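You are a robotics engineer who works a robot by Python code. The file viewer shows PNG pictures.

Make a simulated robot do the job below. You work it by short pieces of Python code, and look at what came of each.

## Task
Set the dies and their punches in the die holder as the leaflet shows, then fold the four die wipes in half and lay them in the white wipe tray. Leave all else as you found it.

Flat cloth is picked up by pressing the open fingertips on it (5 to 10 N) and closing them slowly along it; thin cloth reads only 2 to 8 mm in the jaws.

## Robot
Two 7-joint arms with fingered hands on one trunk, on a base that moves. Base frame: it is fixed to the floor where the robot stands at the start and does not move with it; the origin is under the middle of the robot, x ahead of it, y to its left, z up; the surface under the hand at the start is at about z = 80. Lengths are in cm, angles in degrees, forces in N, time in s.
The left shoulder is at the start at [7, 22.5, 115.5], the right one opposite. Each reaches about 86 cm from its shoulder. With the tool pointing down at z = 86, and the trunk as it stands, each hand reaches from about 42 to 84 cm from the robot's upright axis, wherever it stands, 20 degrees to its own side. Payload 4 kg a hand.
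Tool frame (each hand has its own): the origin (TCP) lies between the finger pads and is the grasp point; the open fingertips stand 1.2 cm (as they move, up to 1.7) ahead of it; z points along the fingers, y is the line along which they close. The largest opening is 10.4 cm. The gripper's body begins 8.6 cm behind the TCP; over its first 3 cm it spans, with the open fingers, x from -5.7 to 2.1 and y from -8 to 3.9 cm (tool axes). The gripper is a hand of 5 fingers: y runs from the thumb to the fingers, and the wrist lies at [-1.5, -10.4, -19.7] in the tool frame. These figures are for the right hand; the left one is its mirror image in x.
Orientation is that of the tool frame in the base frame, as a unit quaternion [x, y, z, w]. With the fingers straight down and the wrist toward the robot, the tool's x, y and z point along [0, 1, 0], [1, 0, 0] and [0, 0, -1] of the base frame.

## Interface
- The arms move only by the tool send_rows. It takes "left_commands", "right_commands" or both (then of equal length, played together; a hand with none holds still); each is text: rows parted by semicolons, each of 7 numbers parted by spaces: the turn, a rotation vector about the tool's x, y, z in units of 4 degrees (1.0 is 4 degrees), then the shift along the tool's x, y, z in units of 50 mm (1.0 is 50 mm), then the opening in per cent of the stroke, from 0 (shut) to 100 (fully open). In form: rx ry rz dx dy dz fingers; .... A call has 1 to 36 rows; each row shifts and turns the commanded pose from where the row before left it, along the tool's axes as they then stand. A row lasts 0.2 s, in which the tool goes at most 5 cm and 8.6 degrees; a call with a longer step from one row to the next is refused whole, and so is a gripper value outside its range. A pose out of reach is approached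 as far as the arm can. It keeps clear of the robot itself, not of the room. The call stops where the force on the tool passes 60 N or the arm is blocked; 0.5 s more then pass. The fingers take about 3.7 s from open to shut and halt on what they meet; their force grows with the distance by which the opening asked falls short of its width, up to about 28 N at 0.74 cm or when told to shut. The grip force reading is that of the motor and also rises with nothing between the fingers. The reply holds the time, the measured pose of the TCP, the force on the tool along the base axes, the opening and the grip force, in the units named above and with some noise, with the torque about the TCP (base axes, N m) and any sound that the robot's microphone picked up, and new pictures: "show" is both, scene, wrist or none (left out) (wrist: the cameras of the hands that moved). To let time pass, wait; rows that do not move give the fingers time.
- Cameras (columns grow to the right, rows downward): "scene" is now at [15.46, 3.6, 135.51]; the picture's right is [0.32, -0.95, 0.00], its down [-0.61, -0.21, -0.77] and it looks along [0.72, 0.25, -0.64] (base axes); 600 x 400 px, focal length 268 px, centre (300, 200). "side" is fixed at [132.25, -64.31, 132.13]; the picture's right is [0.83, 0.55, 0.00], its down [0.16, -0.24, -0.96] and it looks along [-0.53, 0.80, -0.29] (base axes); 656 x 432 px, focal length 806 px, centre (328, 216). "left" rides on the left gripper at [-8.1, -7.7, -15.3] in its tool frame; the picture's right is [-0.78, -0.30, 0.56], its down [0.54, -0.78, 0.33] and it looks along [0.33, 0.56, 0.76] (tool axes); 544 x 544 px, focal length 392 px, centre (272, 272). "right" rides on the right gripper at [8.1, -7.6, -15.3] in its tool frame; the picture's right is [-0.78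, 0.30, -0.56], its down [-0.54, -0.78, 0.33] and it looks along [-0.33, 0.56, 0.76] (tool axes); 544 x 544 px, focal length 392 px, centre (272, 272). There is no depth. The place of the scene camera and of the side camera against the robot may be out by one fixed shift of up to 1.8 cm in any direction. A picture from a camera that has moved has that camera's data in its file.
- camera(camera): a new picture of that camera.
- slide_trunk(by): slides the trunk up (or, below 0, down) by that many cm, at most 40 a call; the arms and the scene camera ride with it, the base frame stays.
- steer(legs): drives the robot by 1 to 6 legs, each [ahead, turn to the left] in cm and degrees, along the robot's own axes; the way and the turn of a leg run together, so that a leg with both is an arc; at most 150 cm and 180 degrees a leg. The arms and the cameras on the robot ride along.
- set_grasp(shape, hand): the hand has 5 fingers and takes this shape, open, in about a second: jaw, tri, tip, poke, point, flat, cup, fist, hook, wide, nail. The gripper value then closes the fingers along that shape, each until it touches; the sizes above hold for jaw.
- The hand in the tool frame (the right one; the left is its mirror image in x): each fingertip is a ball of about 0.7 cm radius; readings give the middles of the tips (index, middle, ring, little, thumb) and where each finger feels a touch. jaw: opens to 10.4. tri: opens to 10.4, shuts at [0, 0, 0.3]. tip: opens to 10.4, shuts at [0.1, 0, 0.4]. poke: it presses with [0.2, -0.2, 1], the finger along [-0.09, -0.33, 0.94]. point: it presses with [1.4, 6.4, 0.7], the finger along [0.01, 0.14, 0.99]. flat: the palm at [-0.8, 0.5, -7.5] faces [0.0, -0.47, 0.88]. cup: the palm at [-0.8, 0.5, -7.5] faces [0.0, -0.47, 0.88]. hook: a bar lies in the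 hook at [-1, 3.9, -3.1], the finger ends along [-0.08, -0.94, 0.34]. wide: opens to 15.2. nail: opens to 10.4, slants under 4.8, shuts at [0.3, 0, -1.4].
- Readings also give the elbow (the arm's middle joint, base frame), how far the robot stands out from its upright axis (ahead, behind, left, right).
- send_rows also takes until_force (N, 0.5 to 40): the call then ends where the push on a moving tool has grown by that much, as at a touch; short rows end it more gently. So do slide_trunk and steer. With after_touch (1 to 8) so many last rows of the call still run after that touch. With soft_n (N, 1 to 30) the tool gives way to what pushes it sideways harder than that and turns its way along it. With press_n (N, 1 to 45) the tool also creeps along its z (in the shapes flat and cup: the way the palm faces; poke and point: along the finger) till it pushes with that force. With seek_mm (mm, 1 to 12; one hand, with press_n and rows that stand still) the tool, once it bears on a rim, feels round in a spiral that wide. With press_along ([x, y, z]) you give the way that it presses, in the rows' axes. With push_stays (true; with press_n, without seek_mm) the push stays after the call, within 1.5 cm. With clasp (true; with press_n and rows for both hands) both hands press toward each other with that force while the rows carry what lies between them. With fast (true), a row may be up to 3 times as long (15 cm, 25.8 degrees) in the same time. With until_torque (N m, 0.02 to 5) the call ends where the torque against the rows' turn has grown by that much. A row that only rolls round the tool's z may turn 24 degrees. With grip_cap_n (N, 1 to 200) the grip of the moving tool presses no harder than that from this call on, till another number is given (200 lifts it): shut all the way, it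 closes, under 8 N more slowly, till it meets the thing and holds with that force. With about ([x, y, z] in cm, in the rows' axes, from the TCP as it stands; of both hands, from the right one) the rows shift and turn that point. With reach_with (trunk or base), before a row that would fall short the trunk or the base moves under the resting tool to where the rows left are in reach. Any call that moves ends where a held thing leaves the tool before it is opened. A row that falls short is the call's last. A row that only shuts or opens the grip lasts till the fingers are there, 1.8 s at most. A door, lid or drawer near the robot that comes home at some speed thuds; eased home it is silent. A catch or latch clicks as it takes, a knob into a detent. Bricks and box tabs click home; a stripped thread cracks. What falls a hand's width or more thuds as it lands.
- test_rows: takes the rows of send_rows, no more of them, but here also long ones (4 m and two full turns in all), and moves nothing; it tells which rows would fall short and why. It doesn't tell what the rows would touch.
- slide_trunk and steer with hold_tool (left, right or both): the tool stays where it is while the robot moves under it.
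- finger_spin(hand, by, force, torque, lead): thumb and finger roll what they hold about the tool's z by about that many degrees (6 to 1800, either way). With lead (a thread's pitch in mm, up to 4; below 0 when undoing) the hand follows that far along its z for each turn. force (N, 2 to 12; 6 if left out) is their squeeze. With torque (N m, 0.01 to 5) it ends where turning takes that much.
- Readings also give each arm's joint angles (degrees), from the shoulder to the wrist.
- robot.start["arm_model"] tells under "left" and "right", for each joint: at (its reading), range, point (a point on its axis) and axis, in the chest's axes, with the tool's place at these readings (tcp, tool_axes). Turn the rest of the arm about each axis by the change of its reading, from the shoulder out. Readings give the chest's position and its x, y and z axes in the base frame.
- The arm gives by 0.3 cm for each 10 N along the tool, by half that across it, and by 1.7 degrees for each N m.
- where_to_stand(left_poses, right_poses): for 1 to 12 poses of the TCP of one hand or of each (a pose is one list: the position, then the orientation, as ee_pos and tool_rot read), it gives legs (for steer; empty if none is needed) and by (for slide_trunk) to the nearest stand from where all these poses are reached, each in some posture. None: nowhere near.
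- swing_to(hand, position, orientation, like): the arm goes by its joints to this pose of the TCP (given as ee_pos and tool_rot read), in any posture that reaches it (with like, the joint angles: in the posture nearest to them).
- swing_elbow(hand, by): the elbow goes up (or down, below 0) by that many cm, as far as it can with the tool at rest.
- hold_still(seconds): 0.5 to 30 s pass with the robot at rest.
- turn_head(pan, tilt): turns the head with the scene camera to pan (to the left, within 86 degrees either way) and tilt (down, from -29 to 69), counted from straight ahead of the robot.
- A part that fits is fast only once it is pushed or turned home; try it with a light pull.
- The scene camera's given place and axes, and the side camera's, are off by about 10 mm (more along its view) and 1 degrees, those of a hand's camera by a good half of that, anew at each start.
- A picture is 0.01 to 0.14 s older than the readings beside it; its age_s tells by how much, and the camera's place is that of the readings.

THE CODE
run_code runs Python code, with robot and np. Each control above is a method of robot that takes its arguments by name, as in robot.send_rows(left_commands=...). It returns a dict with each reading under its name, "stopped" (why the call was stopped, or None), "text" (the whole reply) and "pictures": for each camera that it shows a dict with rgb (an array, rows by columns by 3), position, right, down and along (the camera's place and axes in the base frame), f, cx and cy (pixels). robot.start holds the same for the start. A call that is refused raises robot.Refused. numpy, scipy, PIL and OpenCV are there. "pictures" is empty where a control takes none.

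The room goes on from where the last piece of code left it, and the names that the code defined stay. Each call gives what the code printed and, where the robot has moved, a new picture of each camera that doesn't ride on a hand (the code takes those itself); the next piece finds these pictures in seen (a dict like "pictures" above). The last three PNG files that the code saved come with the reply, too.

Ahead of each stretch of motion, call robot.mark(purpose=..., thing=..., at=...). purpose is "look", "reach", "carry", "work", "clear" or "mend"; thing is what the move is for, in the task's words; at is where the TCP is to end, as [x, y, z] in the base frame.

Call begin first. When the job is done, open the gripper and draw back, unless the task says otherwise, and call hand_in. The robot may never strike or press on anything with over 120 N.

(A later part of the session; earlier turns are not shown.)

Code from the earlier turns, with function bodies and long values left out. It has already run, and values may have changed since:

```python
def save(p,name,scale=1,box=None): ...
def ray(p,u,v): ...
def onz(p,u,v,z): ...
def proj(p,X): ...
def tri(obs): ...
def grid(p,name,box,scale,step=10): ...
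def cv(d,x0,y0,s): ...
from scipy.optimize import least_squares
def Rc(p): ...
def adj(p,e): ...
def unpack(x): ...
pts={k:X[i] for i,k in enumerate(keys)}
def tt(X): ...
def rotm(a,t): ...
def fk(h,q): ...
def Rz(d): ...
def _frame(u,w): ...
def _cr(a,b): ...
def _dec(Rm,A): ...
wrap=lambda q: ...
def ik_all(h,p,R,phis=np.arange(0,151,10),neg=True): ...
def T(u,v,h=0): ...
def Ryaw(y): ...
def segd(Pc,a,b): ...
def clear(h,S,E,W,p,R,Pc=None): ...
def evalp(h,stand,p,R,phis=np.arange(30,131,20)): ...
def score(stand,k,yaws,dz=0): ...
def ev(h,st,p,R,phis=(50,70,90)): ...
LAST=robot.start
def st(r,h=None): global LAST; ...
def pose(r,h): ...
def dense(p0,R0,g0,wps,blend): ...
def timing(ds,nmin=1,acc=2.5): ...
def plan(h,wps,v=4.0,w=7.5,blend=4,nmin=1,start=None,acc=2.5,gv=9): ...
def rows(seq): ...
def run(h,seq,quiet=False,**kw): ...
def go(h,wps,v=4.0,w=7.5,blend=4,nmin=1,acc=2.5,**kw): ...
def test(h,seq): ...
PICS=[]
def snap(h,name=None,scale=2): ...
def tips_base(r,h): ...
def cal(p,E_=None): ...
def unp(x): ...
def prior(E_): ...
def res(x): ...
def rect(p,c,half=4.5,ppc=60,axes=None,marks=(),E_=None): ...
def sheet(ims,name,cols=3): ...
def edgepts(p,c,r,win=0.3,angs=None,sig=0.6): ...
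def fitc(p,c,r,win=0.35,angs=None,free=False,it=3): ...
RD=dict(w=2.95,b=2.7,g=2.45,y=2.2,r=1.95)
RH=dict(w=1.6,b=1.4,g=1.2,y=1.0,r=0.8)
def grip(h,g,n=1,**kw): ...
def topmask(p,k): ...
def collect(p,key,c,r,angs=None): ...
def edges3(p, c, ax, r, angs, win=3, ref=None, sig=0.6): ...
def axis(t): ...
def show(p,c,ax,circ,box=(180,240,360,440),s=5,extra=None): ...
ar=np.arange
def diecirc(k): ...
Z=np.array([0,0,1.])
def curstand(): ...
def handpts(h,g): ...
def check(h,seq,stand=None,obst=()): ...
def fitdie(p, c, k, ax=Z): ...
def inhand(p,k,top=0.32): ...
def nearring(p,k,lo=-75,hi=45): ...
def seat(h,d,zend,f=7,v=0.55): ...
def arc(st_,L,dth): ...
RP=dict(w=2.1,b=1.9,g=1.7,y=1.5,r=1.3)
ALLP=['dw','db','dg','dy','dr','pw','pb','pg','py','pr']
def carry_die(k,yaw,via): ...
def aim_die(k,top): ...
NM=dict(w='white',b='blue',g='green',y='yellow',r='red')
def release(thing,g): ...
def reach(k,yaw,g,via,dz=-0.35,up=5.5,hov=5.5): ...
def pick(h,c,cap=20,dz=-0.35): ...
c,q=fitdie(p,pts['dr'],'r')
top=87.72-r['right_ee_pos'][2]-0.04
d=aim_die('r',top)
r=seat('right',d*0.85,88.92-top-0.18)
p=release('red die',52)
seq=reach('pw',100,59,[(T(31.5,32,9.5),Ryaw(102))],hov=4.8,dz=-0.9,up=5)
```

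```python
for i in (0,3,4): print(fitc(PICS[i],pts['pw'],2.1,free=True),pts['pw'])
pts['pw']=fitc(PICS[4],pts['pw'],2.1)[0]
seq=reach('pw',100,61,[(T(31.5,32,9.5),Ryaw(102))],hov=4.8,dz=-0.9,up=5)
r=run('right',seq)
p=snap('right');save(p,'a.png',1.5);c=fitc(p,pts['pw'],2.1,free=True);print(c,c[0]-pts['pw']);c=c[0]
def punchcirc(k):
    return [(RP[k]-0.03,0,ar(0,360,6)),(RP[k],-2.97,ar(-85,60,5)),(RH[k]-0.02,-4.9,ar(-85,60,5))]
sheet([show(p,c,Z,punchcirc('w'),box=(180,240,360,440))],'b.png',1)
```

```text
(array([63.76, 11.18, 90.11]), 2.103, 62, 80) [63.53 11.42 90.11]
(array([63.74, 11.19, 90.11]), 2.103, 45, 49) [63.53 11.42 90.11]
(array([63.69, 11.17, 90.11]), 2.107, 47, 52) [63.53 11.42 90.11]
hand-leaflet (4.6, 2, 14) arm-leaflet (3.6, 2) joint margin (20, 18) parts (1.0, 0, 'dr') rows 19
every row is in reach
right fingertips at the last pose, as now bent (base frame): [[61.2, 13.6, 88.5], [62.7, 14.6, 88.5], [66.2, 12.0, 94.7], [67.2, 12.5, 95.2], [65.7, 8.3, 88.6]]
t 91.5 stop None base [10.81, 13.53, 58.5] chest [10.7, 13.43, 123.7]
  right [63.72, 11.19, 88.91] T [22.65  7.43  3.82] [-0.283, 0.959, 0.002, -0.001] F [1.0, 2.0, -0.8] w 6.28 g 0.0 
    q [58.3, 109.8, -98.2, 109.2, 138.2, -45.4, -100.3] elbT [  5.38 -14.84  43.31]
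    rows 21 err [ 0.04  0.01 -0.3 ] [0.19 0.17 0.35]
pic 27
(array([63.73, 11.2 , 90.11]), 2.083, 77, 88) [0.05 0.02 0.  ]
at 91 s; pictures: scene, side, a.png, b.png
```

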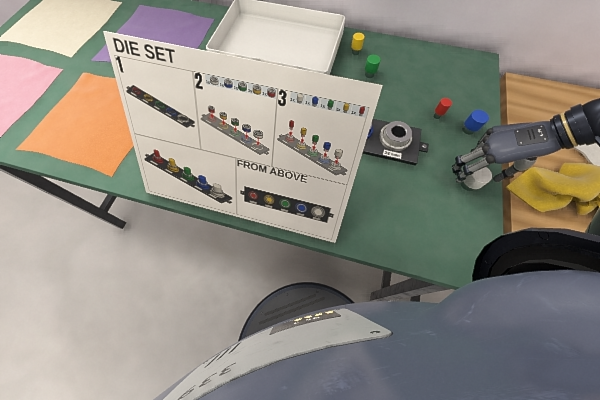

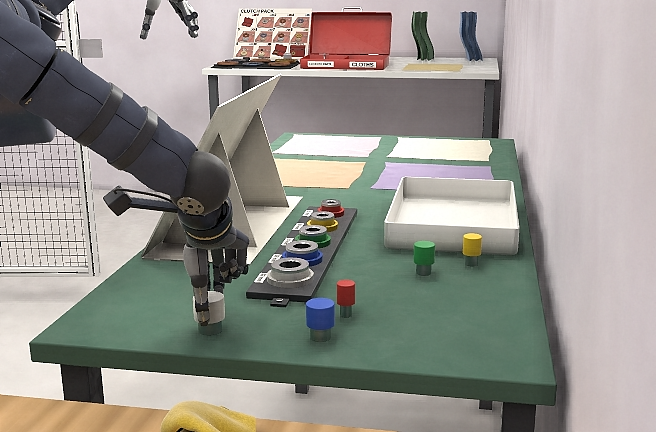

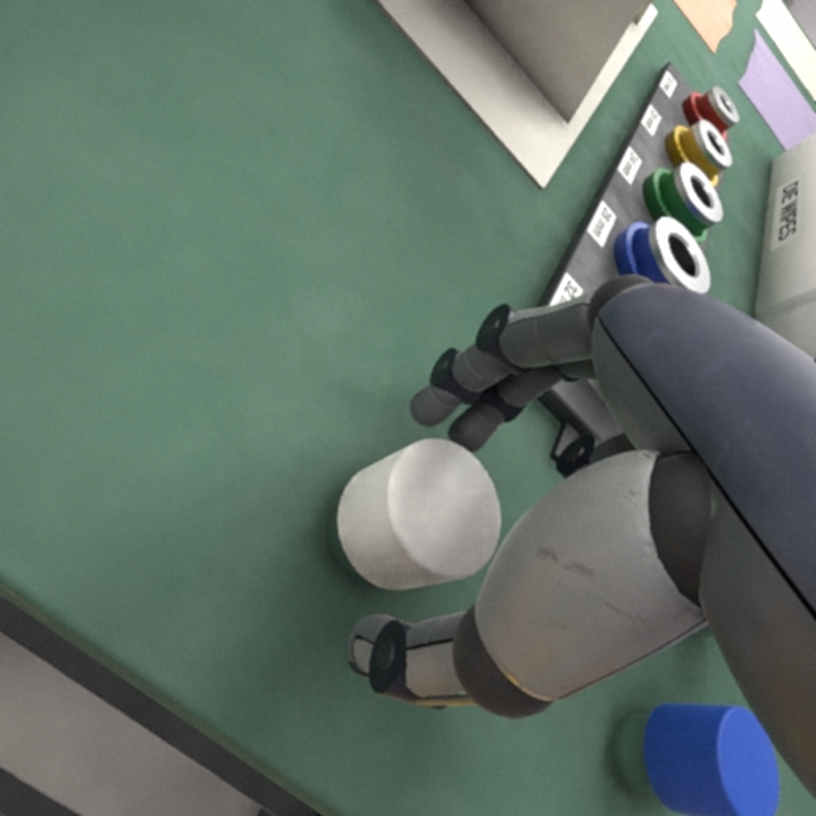

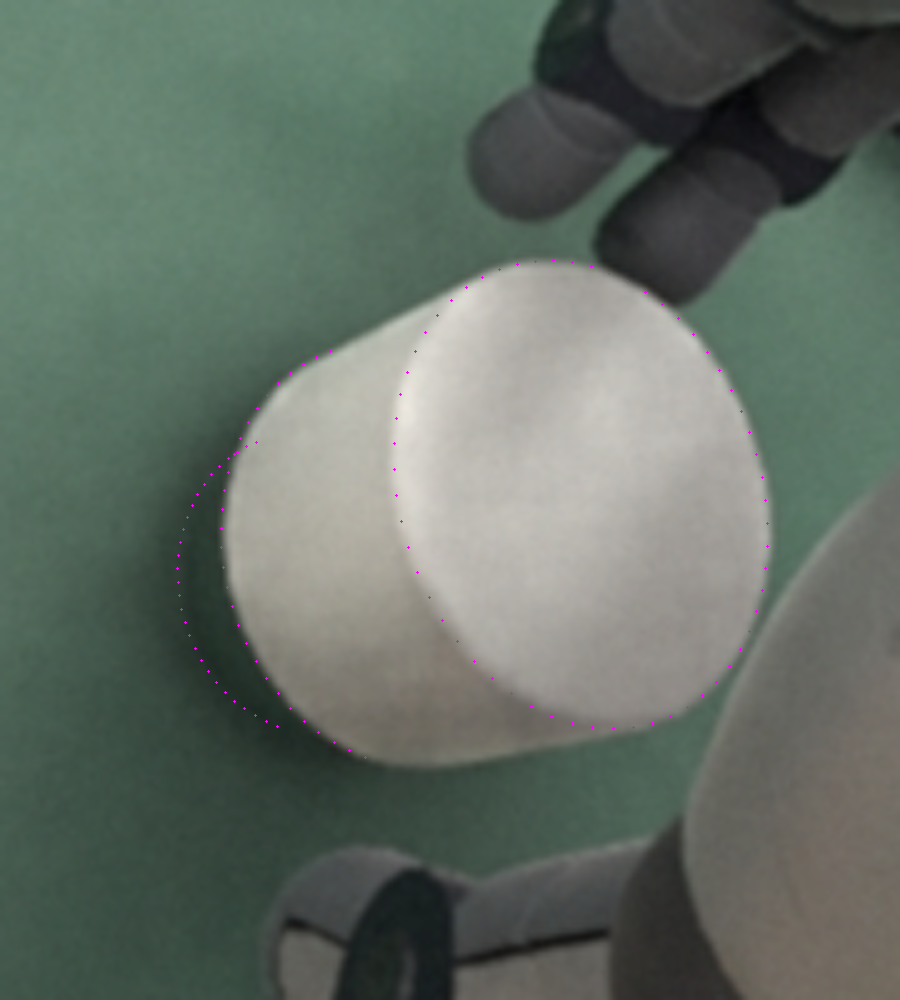

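```python
def fitpunch(p,c,k,t0=(0,0)):
    c=np.array(c,float);x=np.array([c[0],c[1],*t0])
    circ=[(RP[k]-0.03,0,ar(100,255,4)),(RP[k]-0.03,0,ar(-80,80,6)),(RP[k]-0.02,-2.95,ar(-85,35,4))]
    for win in (4,2.5,1.5):
        cc=np.array([x[0],x[1],c[2]]);ax=axis(x[2:])
        Ds=[edges3(p,cc+ax*z,ax,r_,a,win) for r_,z,a in circ]
        def f(x):
            o=[];cc=np.array([x[0],x[1],c[2]]);ax=axis(x[2:])
            for (r_,z,a),(uv,ok) in zip(circ,Ds):
                m,nr=edges3(p,cc+ax*z,ax,r_,a,0);o+=list((((uv-m)*nr).sum(1))[ok]/0.4)
            return np.array(o+list(x[2:]/3))
        s=least_squares(f,x,loss='cauchy');x=s.x
    return np.array([x[0],x[1],c[2]]),x[2:],round(float((np.abs(s.fun)<1.5).mean()),2)
def carry_punch(k,yaw,via,top,up=6.5):
    p0,R0=pose(LAST,'right');zt_=88.92+2.0+5.0-top
    robot.mark(purpose="carry",thing=NM[k]+" punch",at=[pts['d'+k][0],pts['d'+k][1],91.92-top])
    seq=plan('right',[(p0+[0,0,up],)]+via+[(np.array([pts['d'+k][0],pts['d'+k][1],zt_]),Ryaw(yaw))],v=3.4,blend=3,acc=3)
    check('right',seq,obst=[a for a in ALLP if a!='p'+k])
    m=(99,)
    for i,(p_,R_,g) in enumerate(seq):
        for a in ALLP:
            if a=='p'+k: continue
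            rad=RD[a[1]] if a[0]=='d' else RP[a[1]]
            dr=np.linalg.norm(p_[:2]-pts[a][:2])-rad-RP[k];dz=p_[2]+top-5-pts[a][2]
            m=min(m,(round(float(np.hypot(max(dr,0),max(dz,0))),1),i,a))
    print('punch-parts',m);test('right',seq);return seq
def aim_punch(k,top,ref):
    p=snap('right');p0,R0=p['tool'];c,t,q=fitpunch(p,p0+[0,0,top],k)
    tip=c-5*axis(t)
    d_=cal(p)['position']-pts['d'+k];a0=np.degrees(np.arctan2(d_[1],d_[0]))
    cd=fitc(p,pts['d'+k],RD[k]-0.09,angs=a0+ar(-100,50,3),win=0.2)
    print('punch top',c,'tilt',t,q,'in hand',R0.T@(c-p0),'tip',tip,'| at pick',ref,'\ndie',cd,'stored',pts['d'+k],'shift',cd[0]-tip,pts['d'+k]-tip)
    sheet([show(p,c,axis(t),punchcirc(k),box=(160,250,360,450),s=4),show(p,cd[0],Z,[(RD[k]-0.09,0,ar(0,360,5)),(RH[k]+0.22,0,ar(0,360,5))],box=(160,250,360,450),s=4)],'b.png',2)
    return cd[0],tip
def pickp(k,c,cap=16):
    p0,R0=pose(LAST,'right');dz=np.clip(p0[2]-c[2],-1.25,-0.85)
    r=pick('right',c,cap=cap,dz=dz);p=snap('right');ref=fitpunch(p,c,k);p0,R0=p['tool']
    top=90.11-p0[2]-0.02;ref=(R0.T@(ref[0]-p0),ref[1],ref[2]);print('top',top,ref);return top,ref
print(fitpunch(p,c,'w'))
top,ref=pickp('w',c)
seq=carry_punch('w',97,[],top,up=6.3)
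r=run('right',seq);cd,tip=aim_punch('w',top,ref)
```

```text
(array([63.72, 11.21, 90.11]), array([ 0.18, -0.68]), 0.93)
t 93.4 stop None base [10.81, 13.53, 58.5] chest [10.72, 13.46, 123.7]
  right [63.75, 11.28, 88.89] T [22.72  7.5   3.8 ] [-0.283, 0.959, 0.003, 0.0] F [-0.2, 2.8, -0.9] w 3.49 g 11.0 
    q [58.3, 109.7, -98.2, 109.2, 138.2, -45.3, -100.3] elbT [  5.42 -14.75  43.21]
    rows 1 err [ 0.03  0.09 -0.02] [ 0.14 -0.08 -0.  ]
     right_touch: [[0.7, 2.01, 0.42], [-0.68, 1.95, 0.35], -, -, [0.13, -2.01, 0.26]]
pic 28
top 1.1999999999999988 (array([ 0.07, -0.04, -1.22]), array([ 0.63, -0.31]), 0.96)
hand-leaflet (13.7, 10, 7) arm-leaflet (13.5, 11) joint margin (21, 0) parts (4.6, 11, 'dw') rows 11
punch-parts (2.0, 10, 'dw')
every row is in reach
right fingertips at the last pose, as now bent (base frame): [[61.8, 31.6, 94.3], [63.2, 32.5, 94.3], [66.2, 30.6, 100.7], [67.2, 31.0, 101.3], [64.9, 27.8, 94.4]]
t 96.1 stop None base [10.81, 13.53, 58.5] chest [10.78, 13.46, 123.7]
  right [63.78, 29.97, 94.75] T [29.91 24.75  9.66] [-0.255, 0.967, 0.0, 0.0] F [0.9, -0.4, -5.8] w 3.36 g 16.2 
    q [55.6, 88.5, -71.7, 109.4, 114.0, -49.3, -54.3] elbT [14.83 -9.56 37.61]
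    rows 11 err [ 0.14 -0.04  0.03] [ 0.   -0.    0.01]
     right_touch: [[0.71, 1.86, 0.43], [-0.79, 1.96, 0.44], -, -, [0.08, -2.16, 0.33]]
pic 29
punch top [63.8  29.82 95.95] tilt [ 0.03 -0.15] 0.88 in hand [ 0.06 -0.14 -1.2 ] tip [63.81 29.83 90.95] | at pick (array([ 0.07, -0.04, -1.22]), array([ 0.63, -0.31]), 0.96) 
die (array([63.71, 30.04, 88.91]), 2.86, 41, 49) stored [63.64 30.01 88.91] shift [-0.1   0.21 -2.04] [-0.17  0.18 -2.04]
at 96 s; pictures: scene, side, b.png
```

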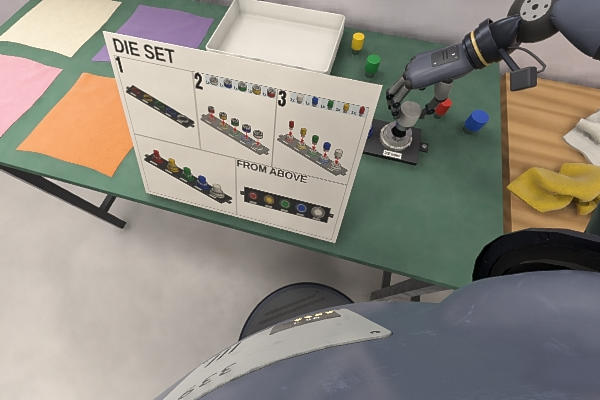

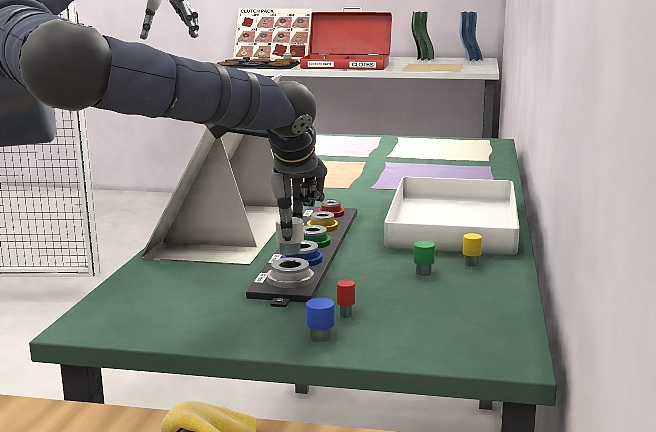

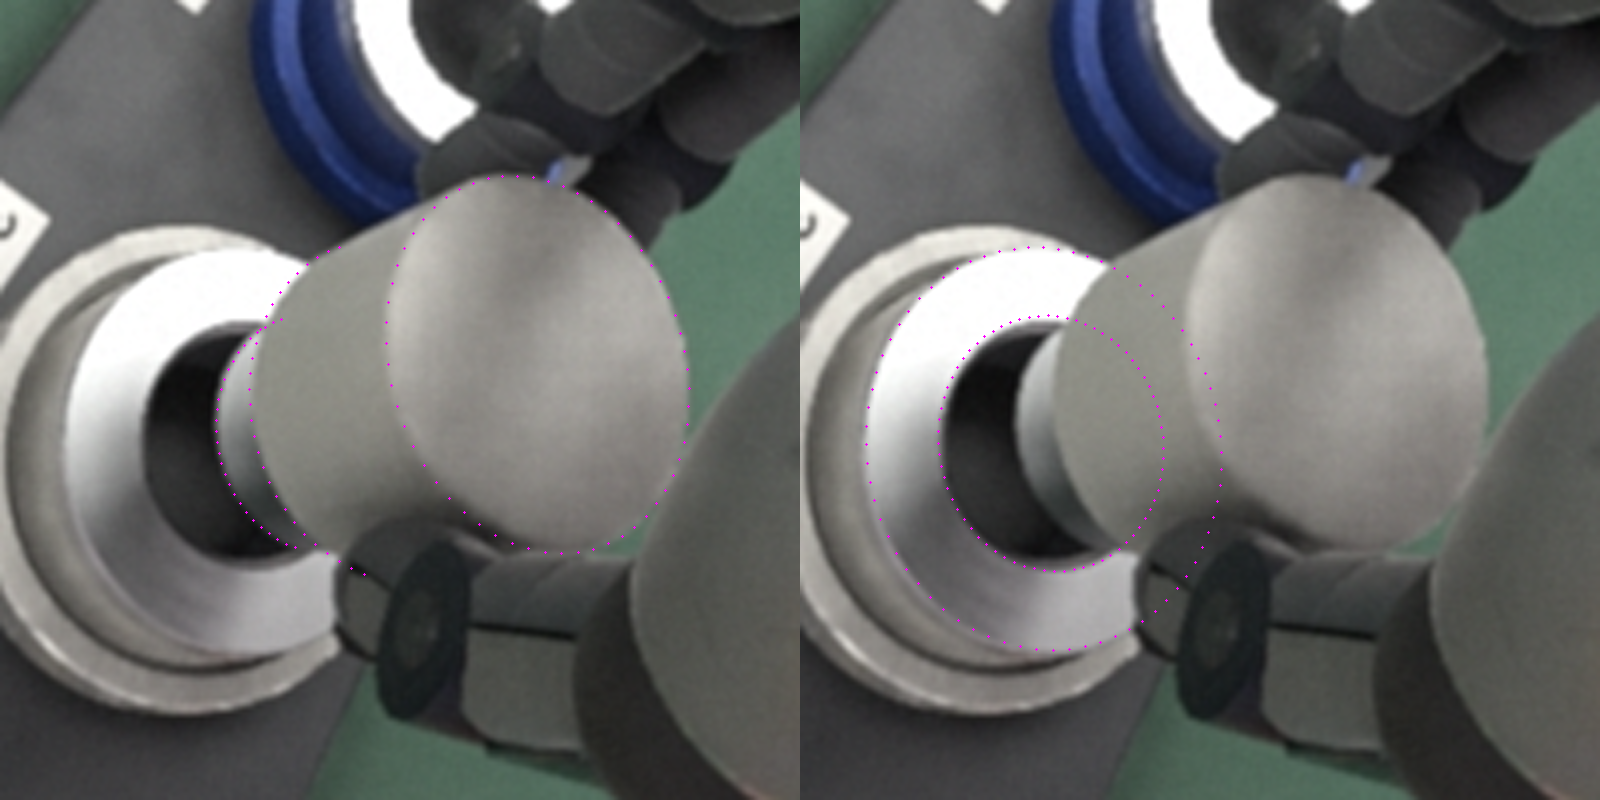

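```python
d=(0.7*cd+0.3*pts['dw'])-tip
r=seat('right',d*0.9,91.91-top-0.2,f=8)
p=snap('right');save(p,'a.png',3,(120,200,420,500));print(fitpunch(p,p['tool'][0]+[0,0,top],'w'))
```

```text
t 98.5 stop None base [10.81, 13.53, 58.5] chest [10.74, 13.43, 123.71]
  right [63.64, 30.17, 90.68] T [29.85 24.99  5.59] [-0.254, 0.967, 0.0, 0.001] F [0.4, -0.9, 0.1] w 3.38 g 16.5 
    q [51.8, 85.7, -73.9, 106.8, 113.3, -44.2, -57.4] elbT [15.58 -8.79 36.31]
    rows 10 err [-0.03  0.02  0.17] [ 0.03 -0.11 -0.11]
     right_touch: [[0.64, 1.93, 0.36], [-0.76, 1.94, 0.43], -, -, [0.04, -2.06, 0.27]]
pic 30
(array([63.68, 30.06, 91.88]), array([ 0.49, -0.22]), 0.85)
at 99 s; pictures: scene, side, a.png
```

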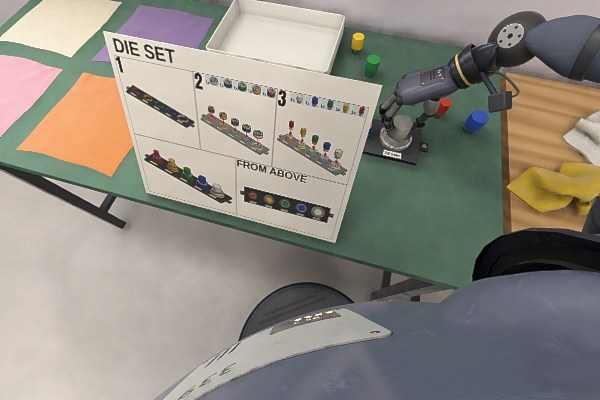

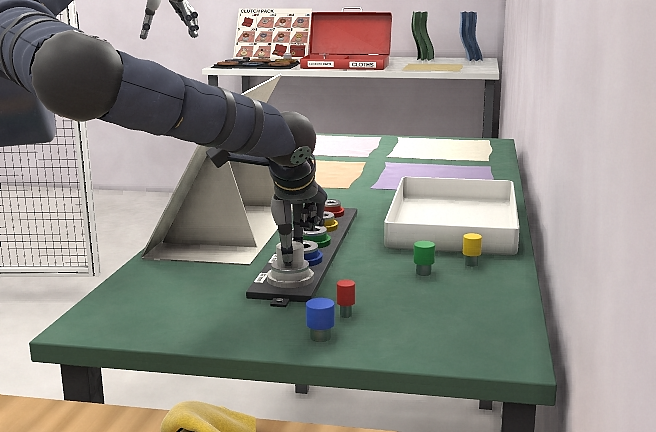

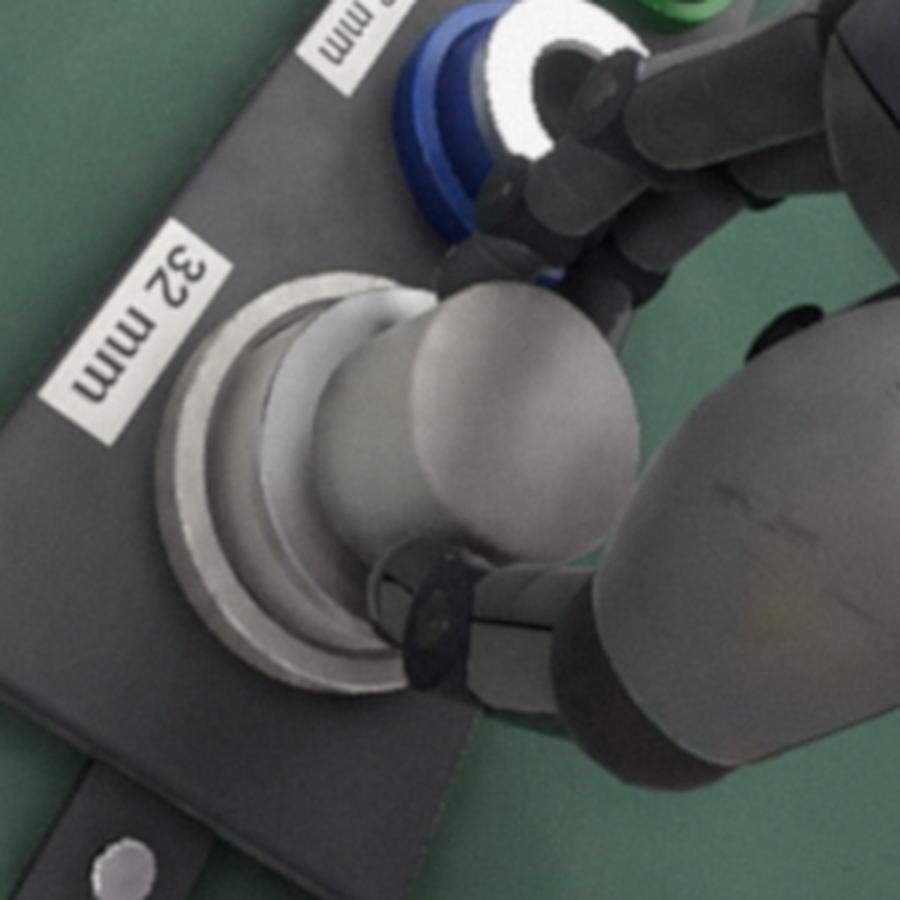

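```python
p=release('white punch',56);pts['pw']=pts['dw']+[0,0,3.0];print(fitpunch(p,pts['pw'],'w'))
o=fitc(PICS[27],pts['pb'],1.9,win=0.45);print(o,pts['pb']);pts['pb']=o[0]
seq=reach('pb',88,56,[],hov=5,dz=-0.95,up=4.8)
r=run('right',seq)
p=snap('right');save(p,'a.png',1.5);c,t,q=fitpunch(p,pts['pb'],'b');print(c,t,q,c-pts['pb'])
```

```text
t 101.3 stop None base [10.81, 13.53, 58.5] chest [10.73, 13.45, 123.7]
  right [63.65, 30.17, 90.7] T [29.86 24.99  5.61] [-0.255, 0.967, 0.0, 0.0] F [0.5, 0.8, -2.4] w 5.78 g 0.2 
    q [51.7, 85.8, -73.8, 106.8, 113.4, -44.3, -57.5] elbT [15.58 -8.79 36.41]
    [[0.91, 3.59, 0.33], [-0.93, 3.59, 0.45], [-2.53, -0.73, -5.6], [-3.68, -0.81, -6.19], [-0.02, -3.77, 0.24]]
pic 31
(array([63.67, 30.03, 91.91]), array([ 0.43, -0.14]), 0.9)
(array([77.79, 17.57, 90.11]), 1.9, 44, 66) [77.44 17.48 90.11]
hand-leaflet (14.1, 1, 7) arm-leaflet (13.8, 0) joint margin (34, 6) parts (0.6, 0, 'pw') rows 10
every row is in reach
right fingertips at the last pose, as now bent (base frame): [[75.6, 20.6, 88.6], [77.3, 21.2, 88.6], [80.3, 17.6, 94.7], [81.4, 18.0, 95.2], [79.0, 14.0, 88.7]]
t 104.2 stop None base [10.81, 13.53, 58.5] chest [10.73, 13.44, 123.7]
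  right [77.7, 17.53, 88.92] T [38.    7.93  3.83] [-0.176, 0.984, 0.0, 0.0] F [-0.5, 0.5, -1.6] w 5.78 g 0.1 
    q [48.2, 92.6, -78.6, 80.5, 141.1, -52.6, -90.9] elbT [ 13.21 -10.84  38.61]
    rows 12 err [-0.09 -0.04 -0.24] [ 0.    0.   -0.25]
pic 32
[77.6  17.45 90.11] [-0.08 -0.25] 0.91 [-0.19 -0.12  0.  ]
at 104 s; pictures: scene, side, a.png
```

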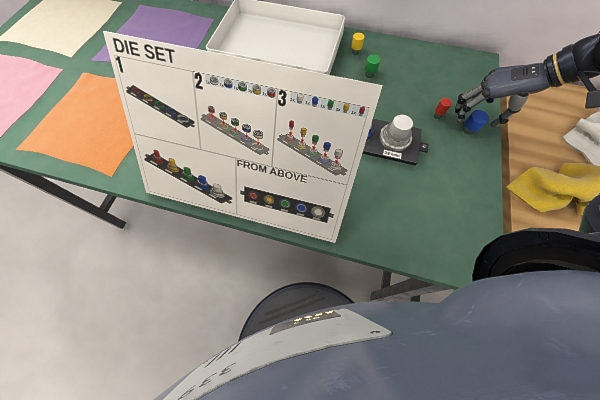

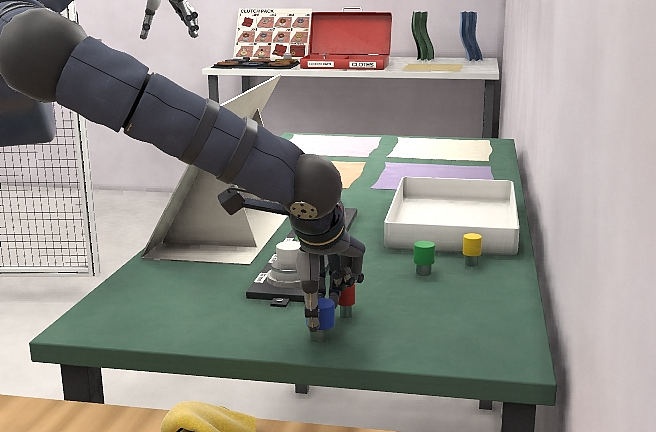

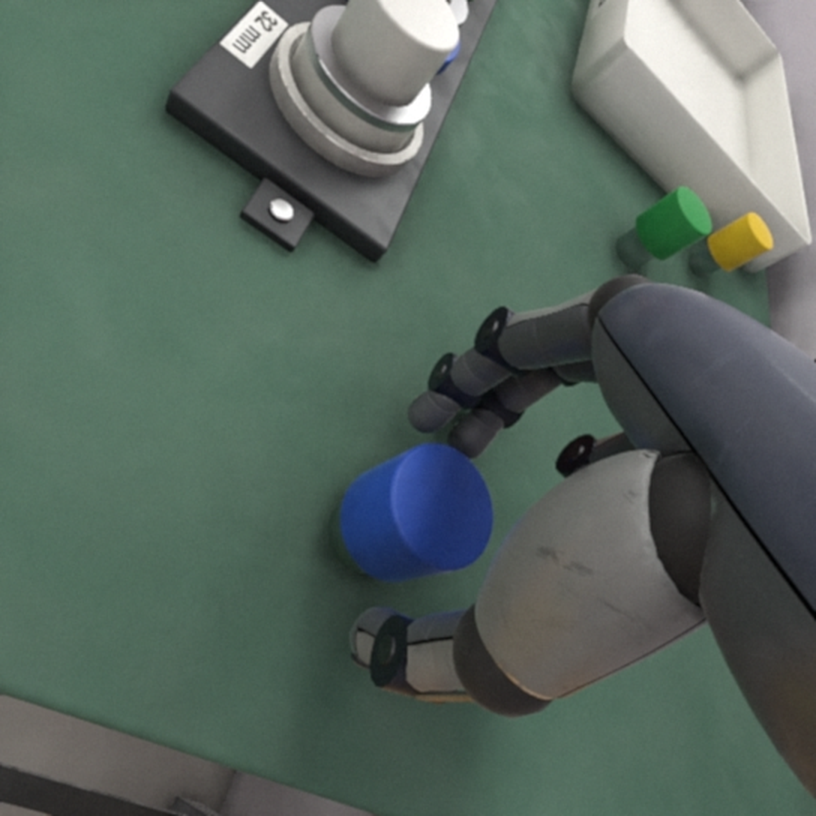

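```python
top,ref=pickp('b',c)
seq=carry_punch('b',100,[(T(35.5,30,12.3),Ryaw(99))],top,up=8.5)
r=run('right',seq);cd,tip=aim_punch('b',top,ref)
```

```text
t 106.2 stop None base [10.81, 13.53, 58.5] chest [10.72, 13.46, 123.7]
  right [77.6, 17.52, 89.0] T [37.9   7.96  3.91] [-0.176, 0.984, 0.0, 0.0] F [-0.8, 2.2, -1.9] w 3.02 g 15.9 
    q [48.2, 92.8, -78.6, 80.9, 141.1, -52.5, -90.8] elbT [ 13.08 -10.89  38.71]
    rows 2 err [0.   0.07 0.08] [0. 0. 0.]
     right_touch: [[0.76, 1.74, 0.42], [-0.61, 1.78, 0.36], -, -, [-0.03, -1.88, 0.31]]
pic 33
top 1.0899999999999994 (array([ 0.03, -0.1 , -1.11]), array([0.47, 0.18]), 0.93)
hand-leaflet (7.4, 14, 14) arm-leaflet (6.4, 14) joint margin (32, 4) parts (1.7, 0, 'pr') rows 14
punch-parts (2.0, 14, 'db')
every row is in reach
right fingertips at the last pose, as now bent (base frame): [[58.3, 39.4, 94.4], [59.8, 40.3, 94.4], [62.7, 38.8, 100.8], [63.7, 39.4, 101.4], [61.5, 36.1, 94.5]]
t 109.4 stop None base [10.81, 13.53, 58.5] chest [10.76, 13.47, 123.66]
  right [60.24, 38.01, 94.71] T [29.72 33.54  9.62] [-0.278, 0.961, -0.001, 0.0] F [2.1, 0.2, -5.7] w 2.96 g 16.2 
    q [58.4, 74.3, -69.3, 107.0, 102.7, -52.9, -41.4] elbT [19.33 -4.17 33.51]
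    rows 14 err [-0.02 -0.1  -0.12] [-0.11 -0.03 -0.27]
     right_touch: [[0.71, 1.73, 0.41], [-0.7, 1.59, 0.38], -, -, [-0.01, -1.91, 0.32]]
pic 34
punch top [60.28 37.9  95.8 ] tilt [ 0.64 -0.89] 0.86 in hand [ 0.02 -0.12 -1.09] tip [60.36 37.95 90.8 ] | at pick (array([ 0.03, -0.1 , -1.11]), array([0.47, 0.18]), 0.93) 
die (array([60.27, 38.02, 88.91]), 2.61, 41, 50) stored [60.26 38.11 88.91] shift [-0.1   0.06 -1.89] [-0.1   0.16 -1.89]
at 109 s; pictures: scene, side, b.png
```

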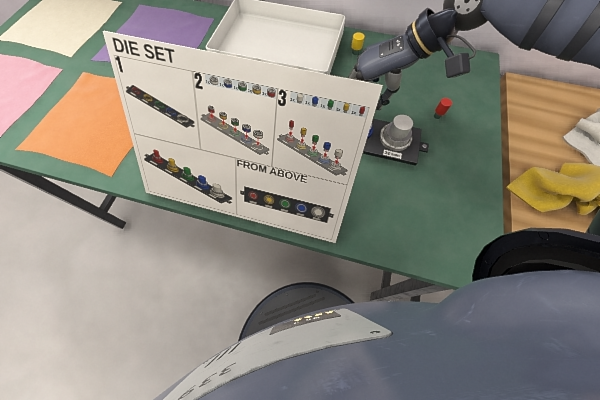

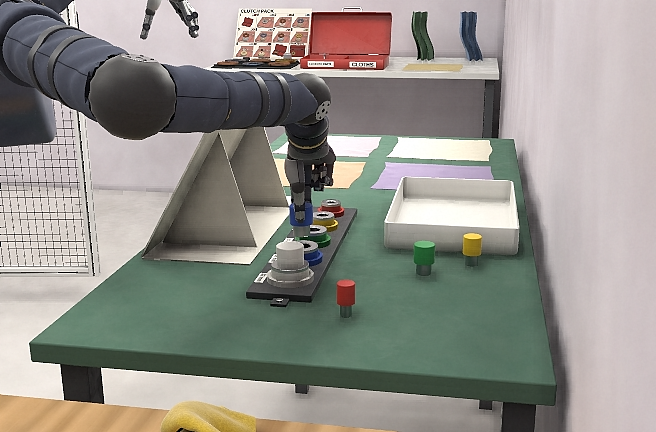

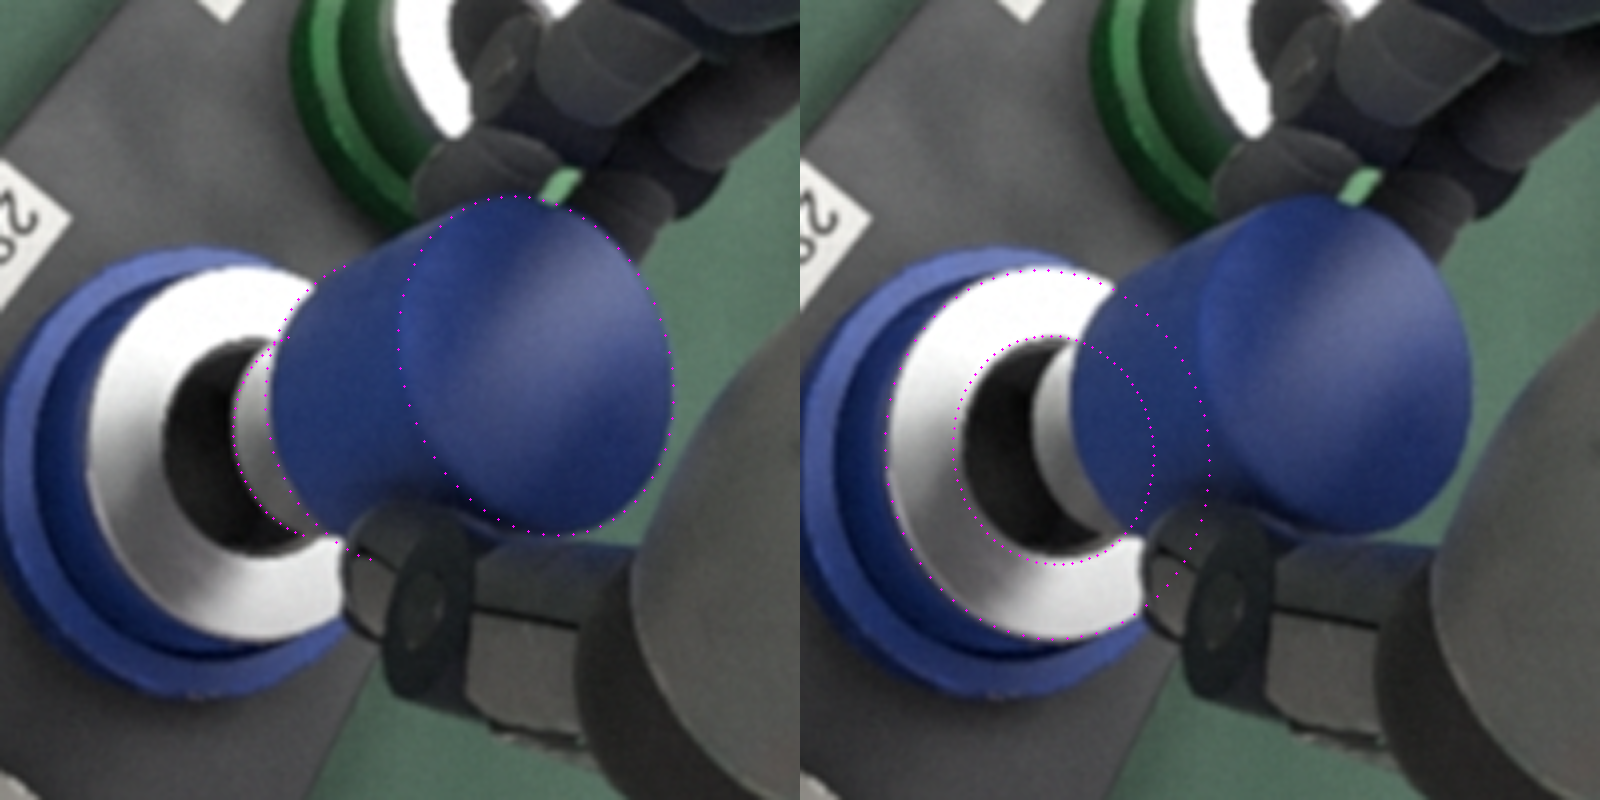

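```python
d=(0.7*cd+0.3*pts['db'])-tip+[0.04,0.02,0]
r=seat('right',d*0.9,91.91-top-0.2,f=8)
p=snap('right');save(p,'a.png',3,(120,200,420,500));print(fitpunch(p,p['tool'][0]+[0,0,top],'b'))
```

```text
t 111.7 stop None base [10.81, 13.53, 58.5] chest [10.74, 13.46, 123.67]
  right [60.2, 38.13, 90.78] T [29.73 33.66  5.69] [-0.278, 0.961, 0.0, 0.001] F [0.2, 0.2, -2.3] w 2.96 g 16.0 
    q [54.3, 72.3, -70.7, 104.4, 101.4, -48.6, -44.2] elbT [19.47 -3.58 32.21]
    rows 9 err [0.01 0.02 0.16] [ 0.14 -0.08  0.  ]
     right_touch: [[0.76, 1.75, 0.48], [-0.67, 1.76, 0.47], -, -, [-0.05, -1.94, 0.31]]
pic 35
(array([60.27, 38.04, 91.87]), array([ 0.21, -0.11]), 0.84)
at 112 s; pictures: scene, side, a.png
```

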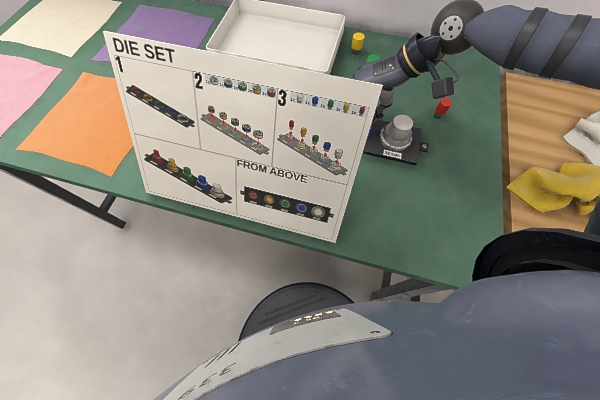

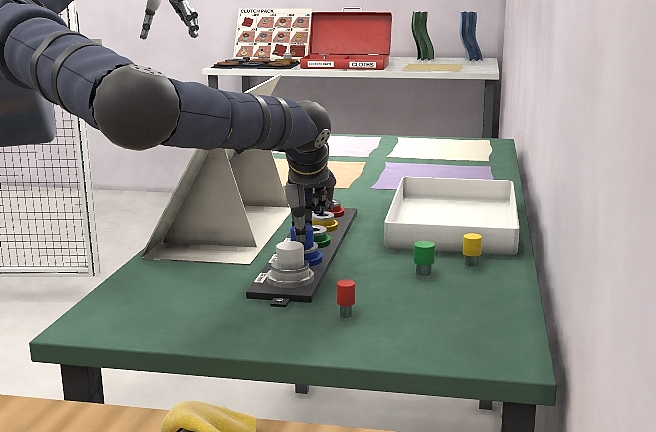

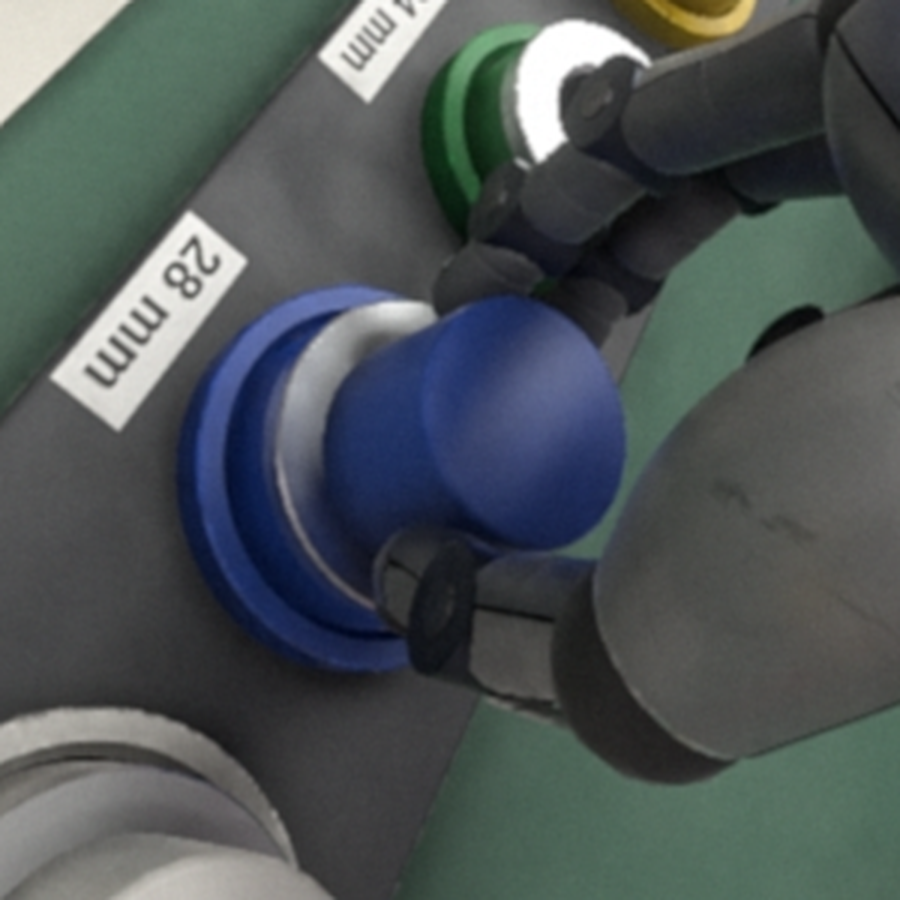

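```python
p=release('blue punch',52);pts['pb']=pts['db']+[0,0,3.0];print(fitpunch(p,pts['pb'],'b'))
seq=reach('pg',78,52,[],hov=5.3,dz=-0.9,up=4.8)
r=run('right',seq)
p=snap('right');save(p,'a.png',1.5);c,t,q=fitpunch(p,pts['pg'],'g');print(c,t,q,c-pts['pg'])
```

```text
t 113.4 stop None base [10.81, 13.53, 58.5] chest [10.72, 13.45, 123.66]
  right [60.2, 38.14, 90.67] T [29.73 33.67  5.58] [-0.278, 0.961, 0.0, 0.001] F [0.5, 0.0, -1.2] w 5.33 g 0.0 
    q [54.2, 72.2, -70.7, 104.3, 101.4, -48.5, -44.3] elbT [19.51 -3.49 32.21]
    [[0.78, 3.44, 0.47], [-0.94, 3.41, 0.42], [-2.5, -0.7, -5.58], [-3.57, -0.79, -6.32], [-0.02, -3.46, 0.27]]
pic 36
(array([60.22, 38.07, 91.91]), array([-1.21, -1.03]), 0.88)
hand-leaflet (7.6, 1, 14) arm-leaflet (6.6, 1) joint margin (38, 0) parts (0.6, 0, 'pb') rows 10
every row is in reach
right fingertips at the last pose, as now bent (base frame): [[76.9, 49.4, 88.8], [78.6, 49.7, 88.8], [80.9, 46.0, 94.8], [82.0, 46.1, 95.5], [79.0, 42.8, 88.9]]
t 116.3 stop None base [10.81, 13.53, 58.5] chest [10.74, 13.47, 123.78]
  right [78.34, 46.24, 89.19] T [49.59 34.2   4.1 ] [-0.094, 0.996, 0.001, 0.001] F [0.4, -0.5, -2.3] w 5.33 g 0.0 
    q [61.6, 53.1, -67.2, 57.8, 104.7, -54.2, -51.6] elbT [23.66  6.26 29.31]
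    rows 12 err [-0.03  0.1  -0.01] [ 0.12 -0.1   0.25]
pic 37
[78.38 46.16 90.1 ] [-0.25  0.06] 0.89 [0.01 0.02 0.  ]
at 116 s; pictures: scene, side, a.png
```

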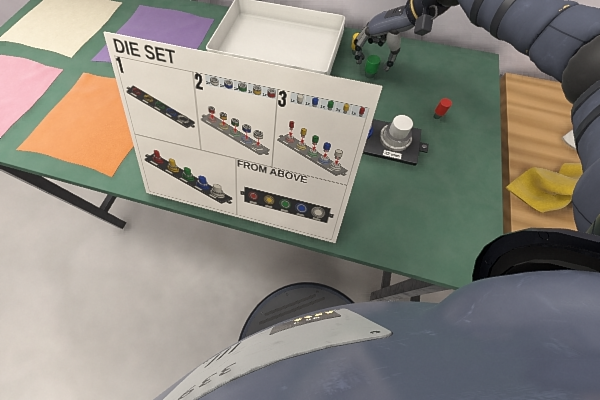

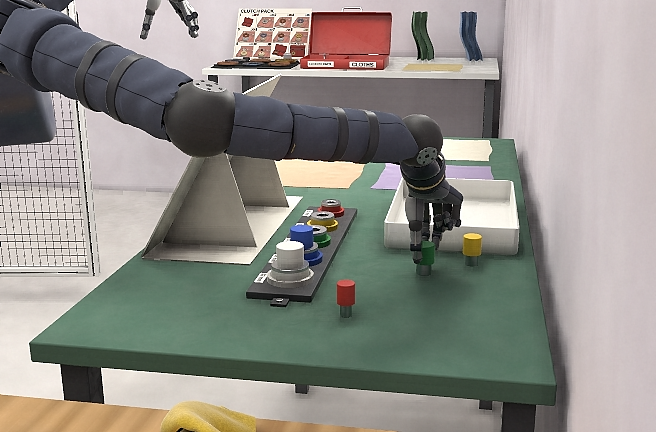

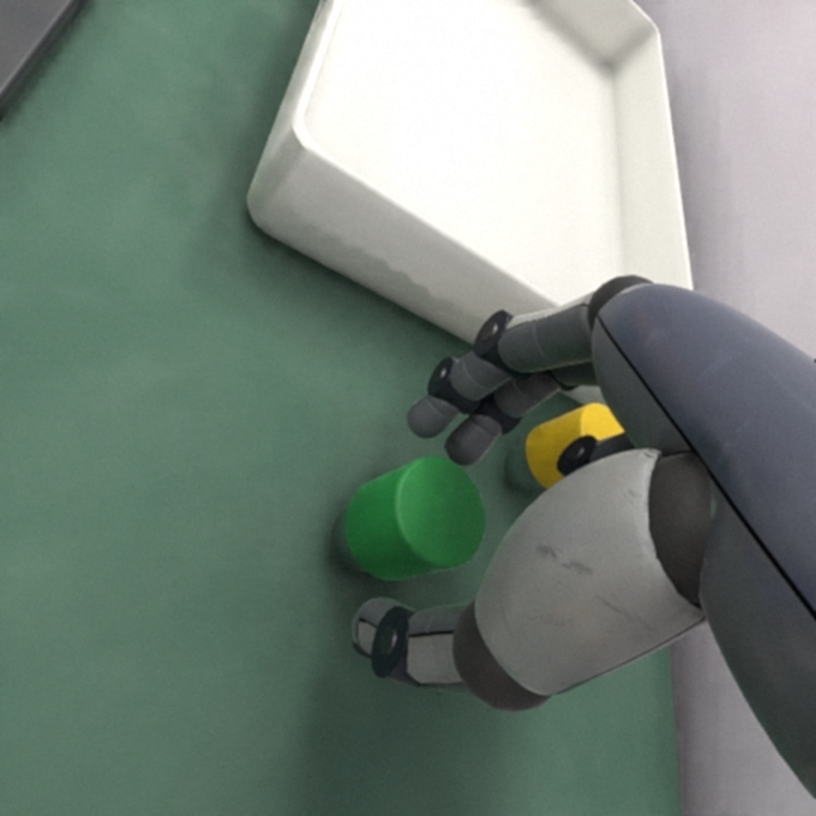

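```python
top,ref=pickp('g',c)
seq=carry_punch('g',103,[(T(37,41,10.6),Ryaw(98))],top,up=6.3)
r=run('right',seq);cd,tip=aim_punch('g',top,ref)
```

```text
t 118.2 stop None base [10.81, 13.53, 58.5] chest [10.72, 13.47, 123.78]
  right [78.33, 46.22, 89.21] T [49.57 34.19  4.12] [-0.094, 0.996, 0.001, 0.002] F [0.3, 0.8, -2.5] w 2.56 g 11.7 
    q [61.6, 53.2, -67.2, 57.9, 104.7, -54.2, -51.6] elbT [23.66  6.26 29.31]
    rows 1 err [-0.01 -0.02  0.02] [ 0.01 -0.11 -0.  ]
     right_touch: [[0.62, 1.44, 0.34], [-0.71, 1.54, 0.4], -, -, [-0.15, -1.7, 0.27]]
pic 38
top 0.8800000000000057 (array([-0.06, -0.2 , -0.89]), array([1.11, 0.4 ]), 0.88)
hand-leaflet (4.1, 11, 14) arm-leaflet (3.1, 11) joint margin (45, 11) parts (3.5, 0, 'py') rows 11
punch-parts (2.0, 11, 'dg')
every row is in reach
right fingertips at the last pose, as now bent (base frame): [[55.1, 47.1, 94.7], [56.5, 48.4, 94.7], [59.4, 47.1, 101.2], [60.3, 47.7, 101.7], [58.2, 44.4, 94.8]]
t 121.1 stop None base [10.81, 13.53, 58.5] chest [10.75, 13.47, 123.66]
  right [56.96, 46.25, 95.08] T [29.85 42.4   9.99] [-0.307, 0.952, 0.001, -0.002] F [0.6, 0.7, -3.9] w 2.5 g 16.1 
    q [63.3, 59.0, -70.1, 99.0, 97.3, -57.3, -36.1] elbT [23.11  3.36 30.81]
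    rows 11 err [0.06 0.   0.04] [0.04 0.25 0.21]
     right_touch: [[0.6, 1.46, 0.41], [-0.77, 1.46, 0.46], -, -, [0.0, -1.66, 0.28]]
pic 39
punch top [57.11 46.2  95.96] tilt [-0.04 -1.43] 0.8 in hand [-0.09 -0.13 -0.88] tip [57.24 46.19 90.96] | at pick (array([-0.06, -0.2 , -0.89]), array([1.11, 0.4 ]), 0.88) 
die (array([56.91, 46.18, 88.91]), 2.36, 46, 50) stored [56.9  46.25 88.91] shift [-0.32 -0.01 -2.05] [-0.34  0.06 -2.05]
at 121 s; pictures: scene, side, b.png
```

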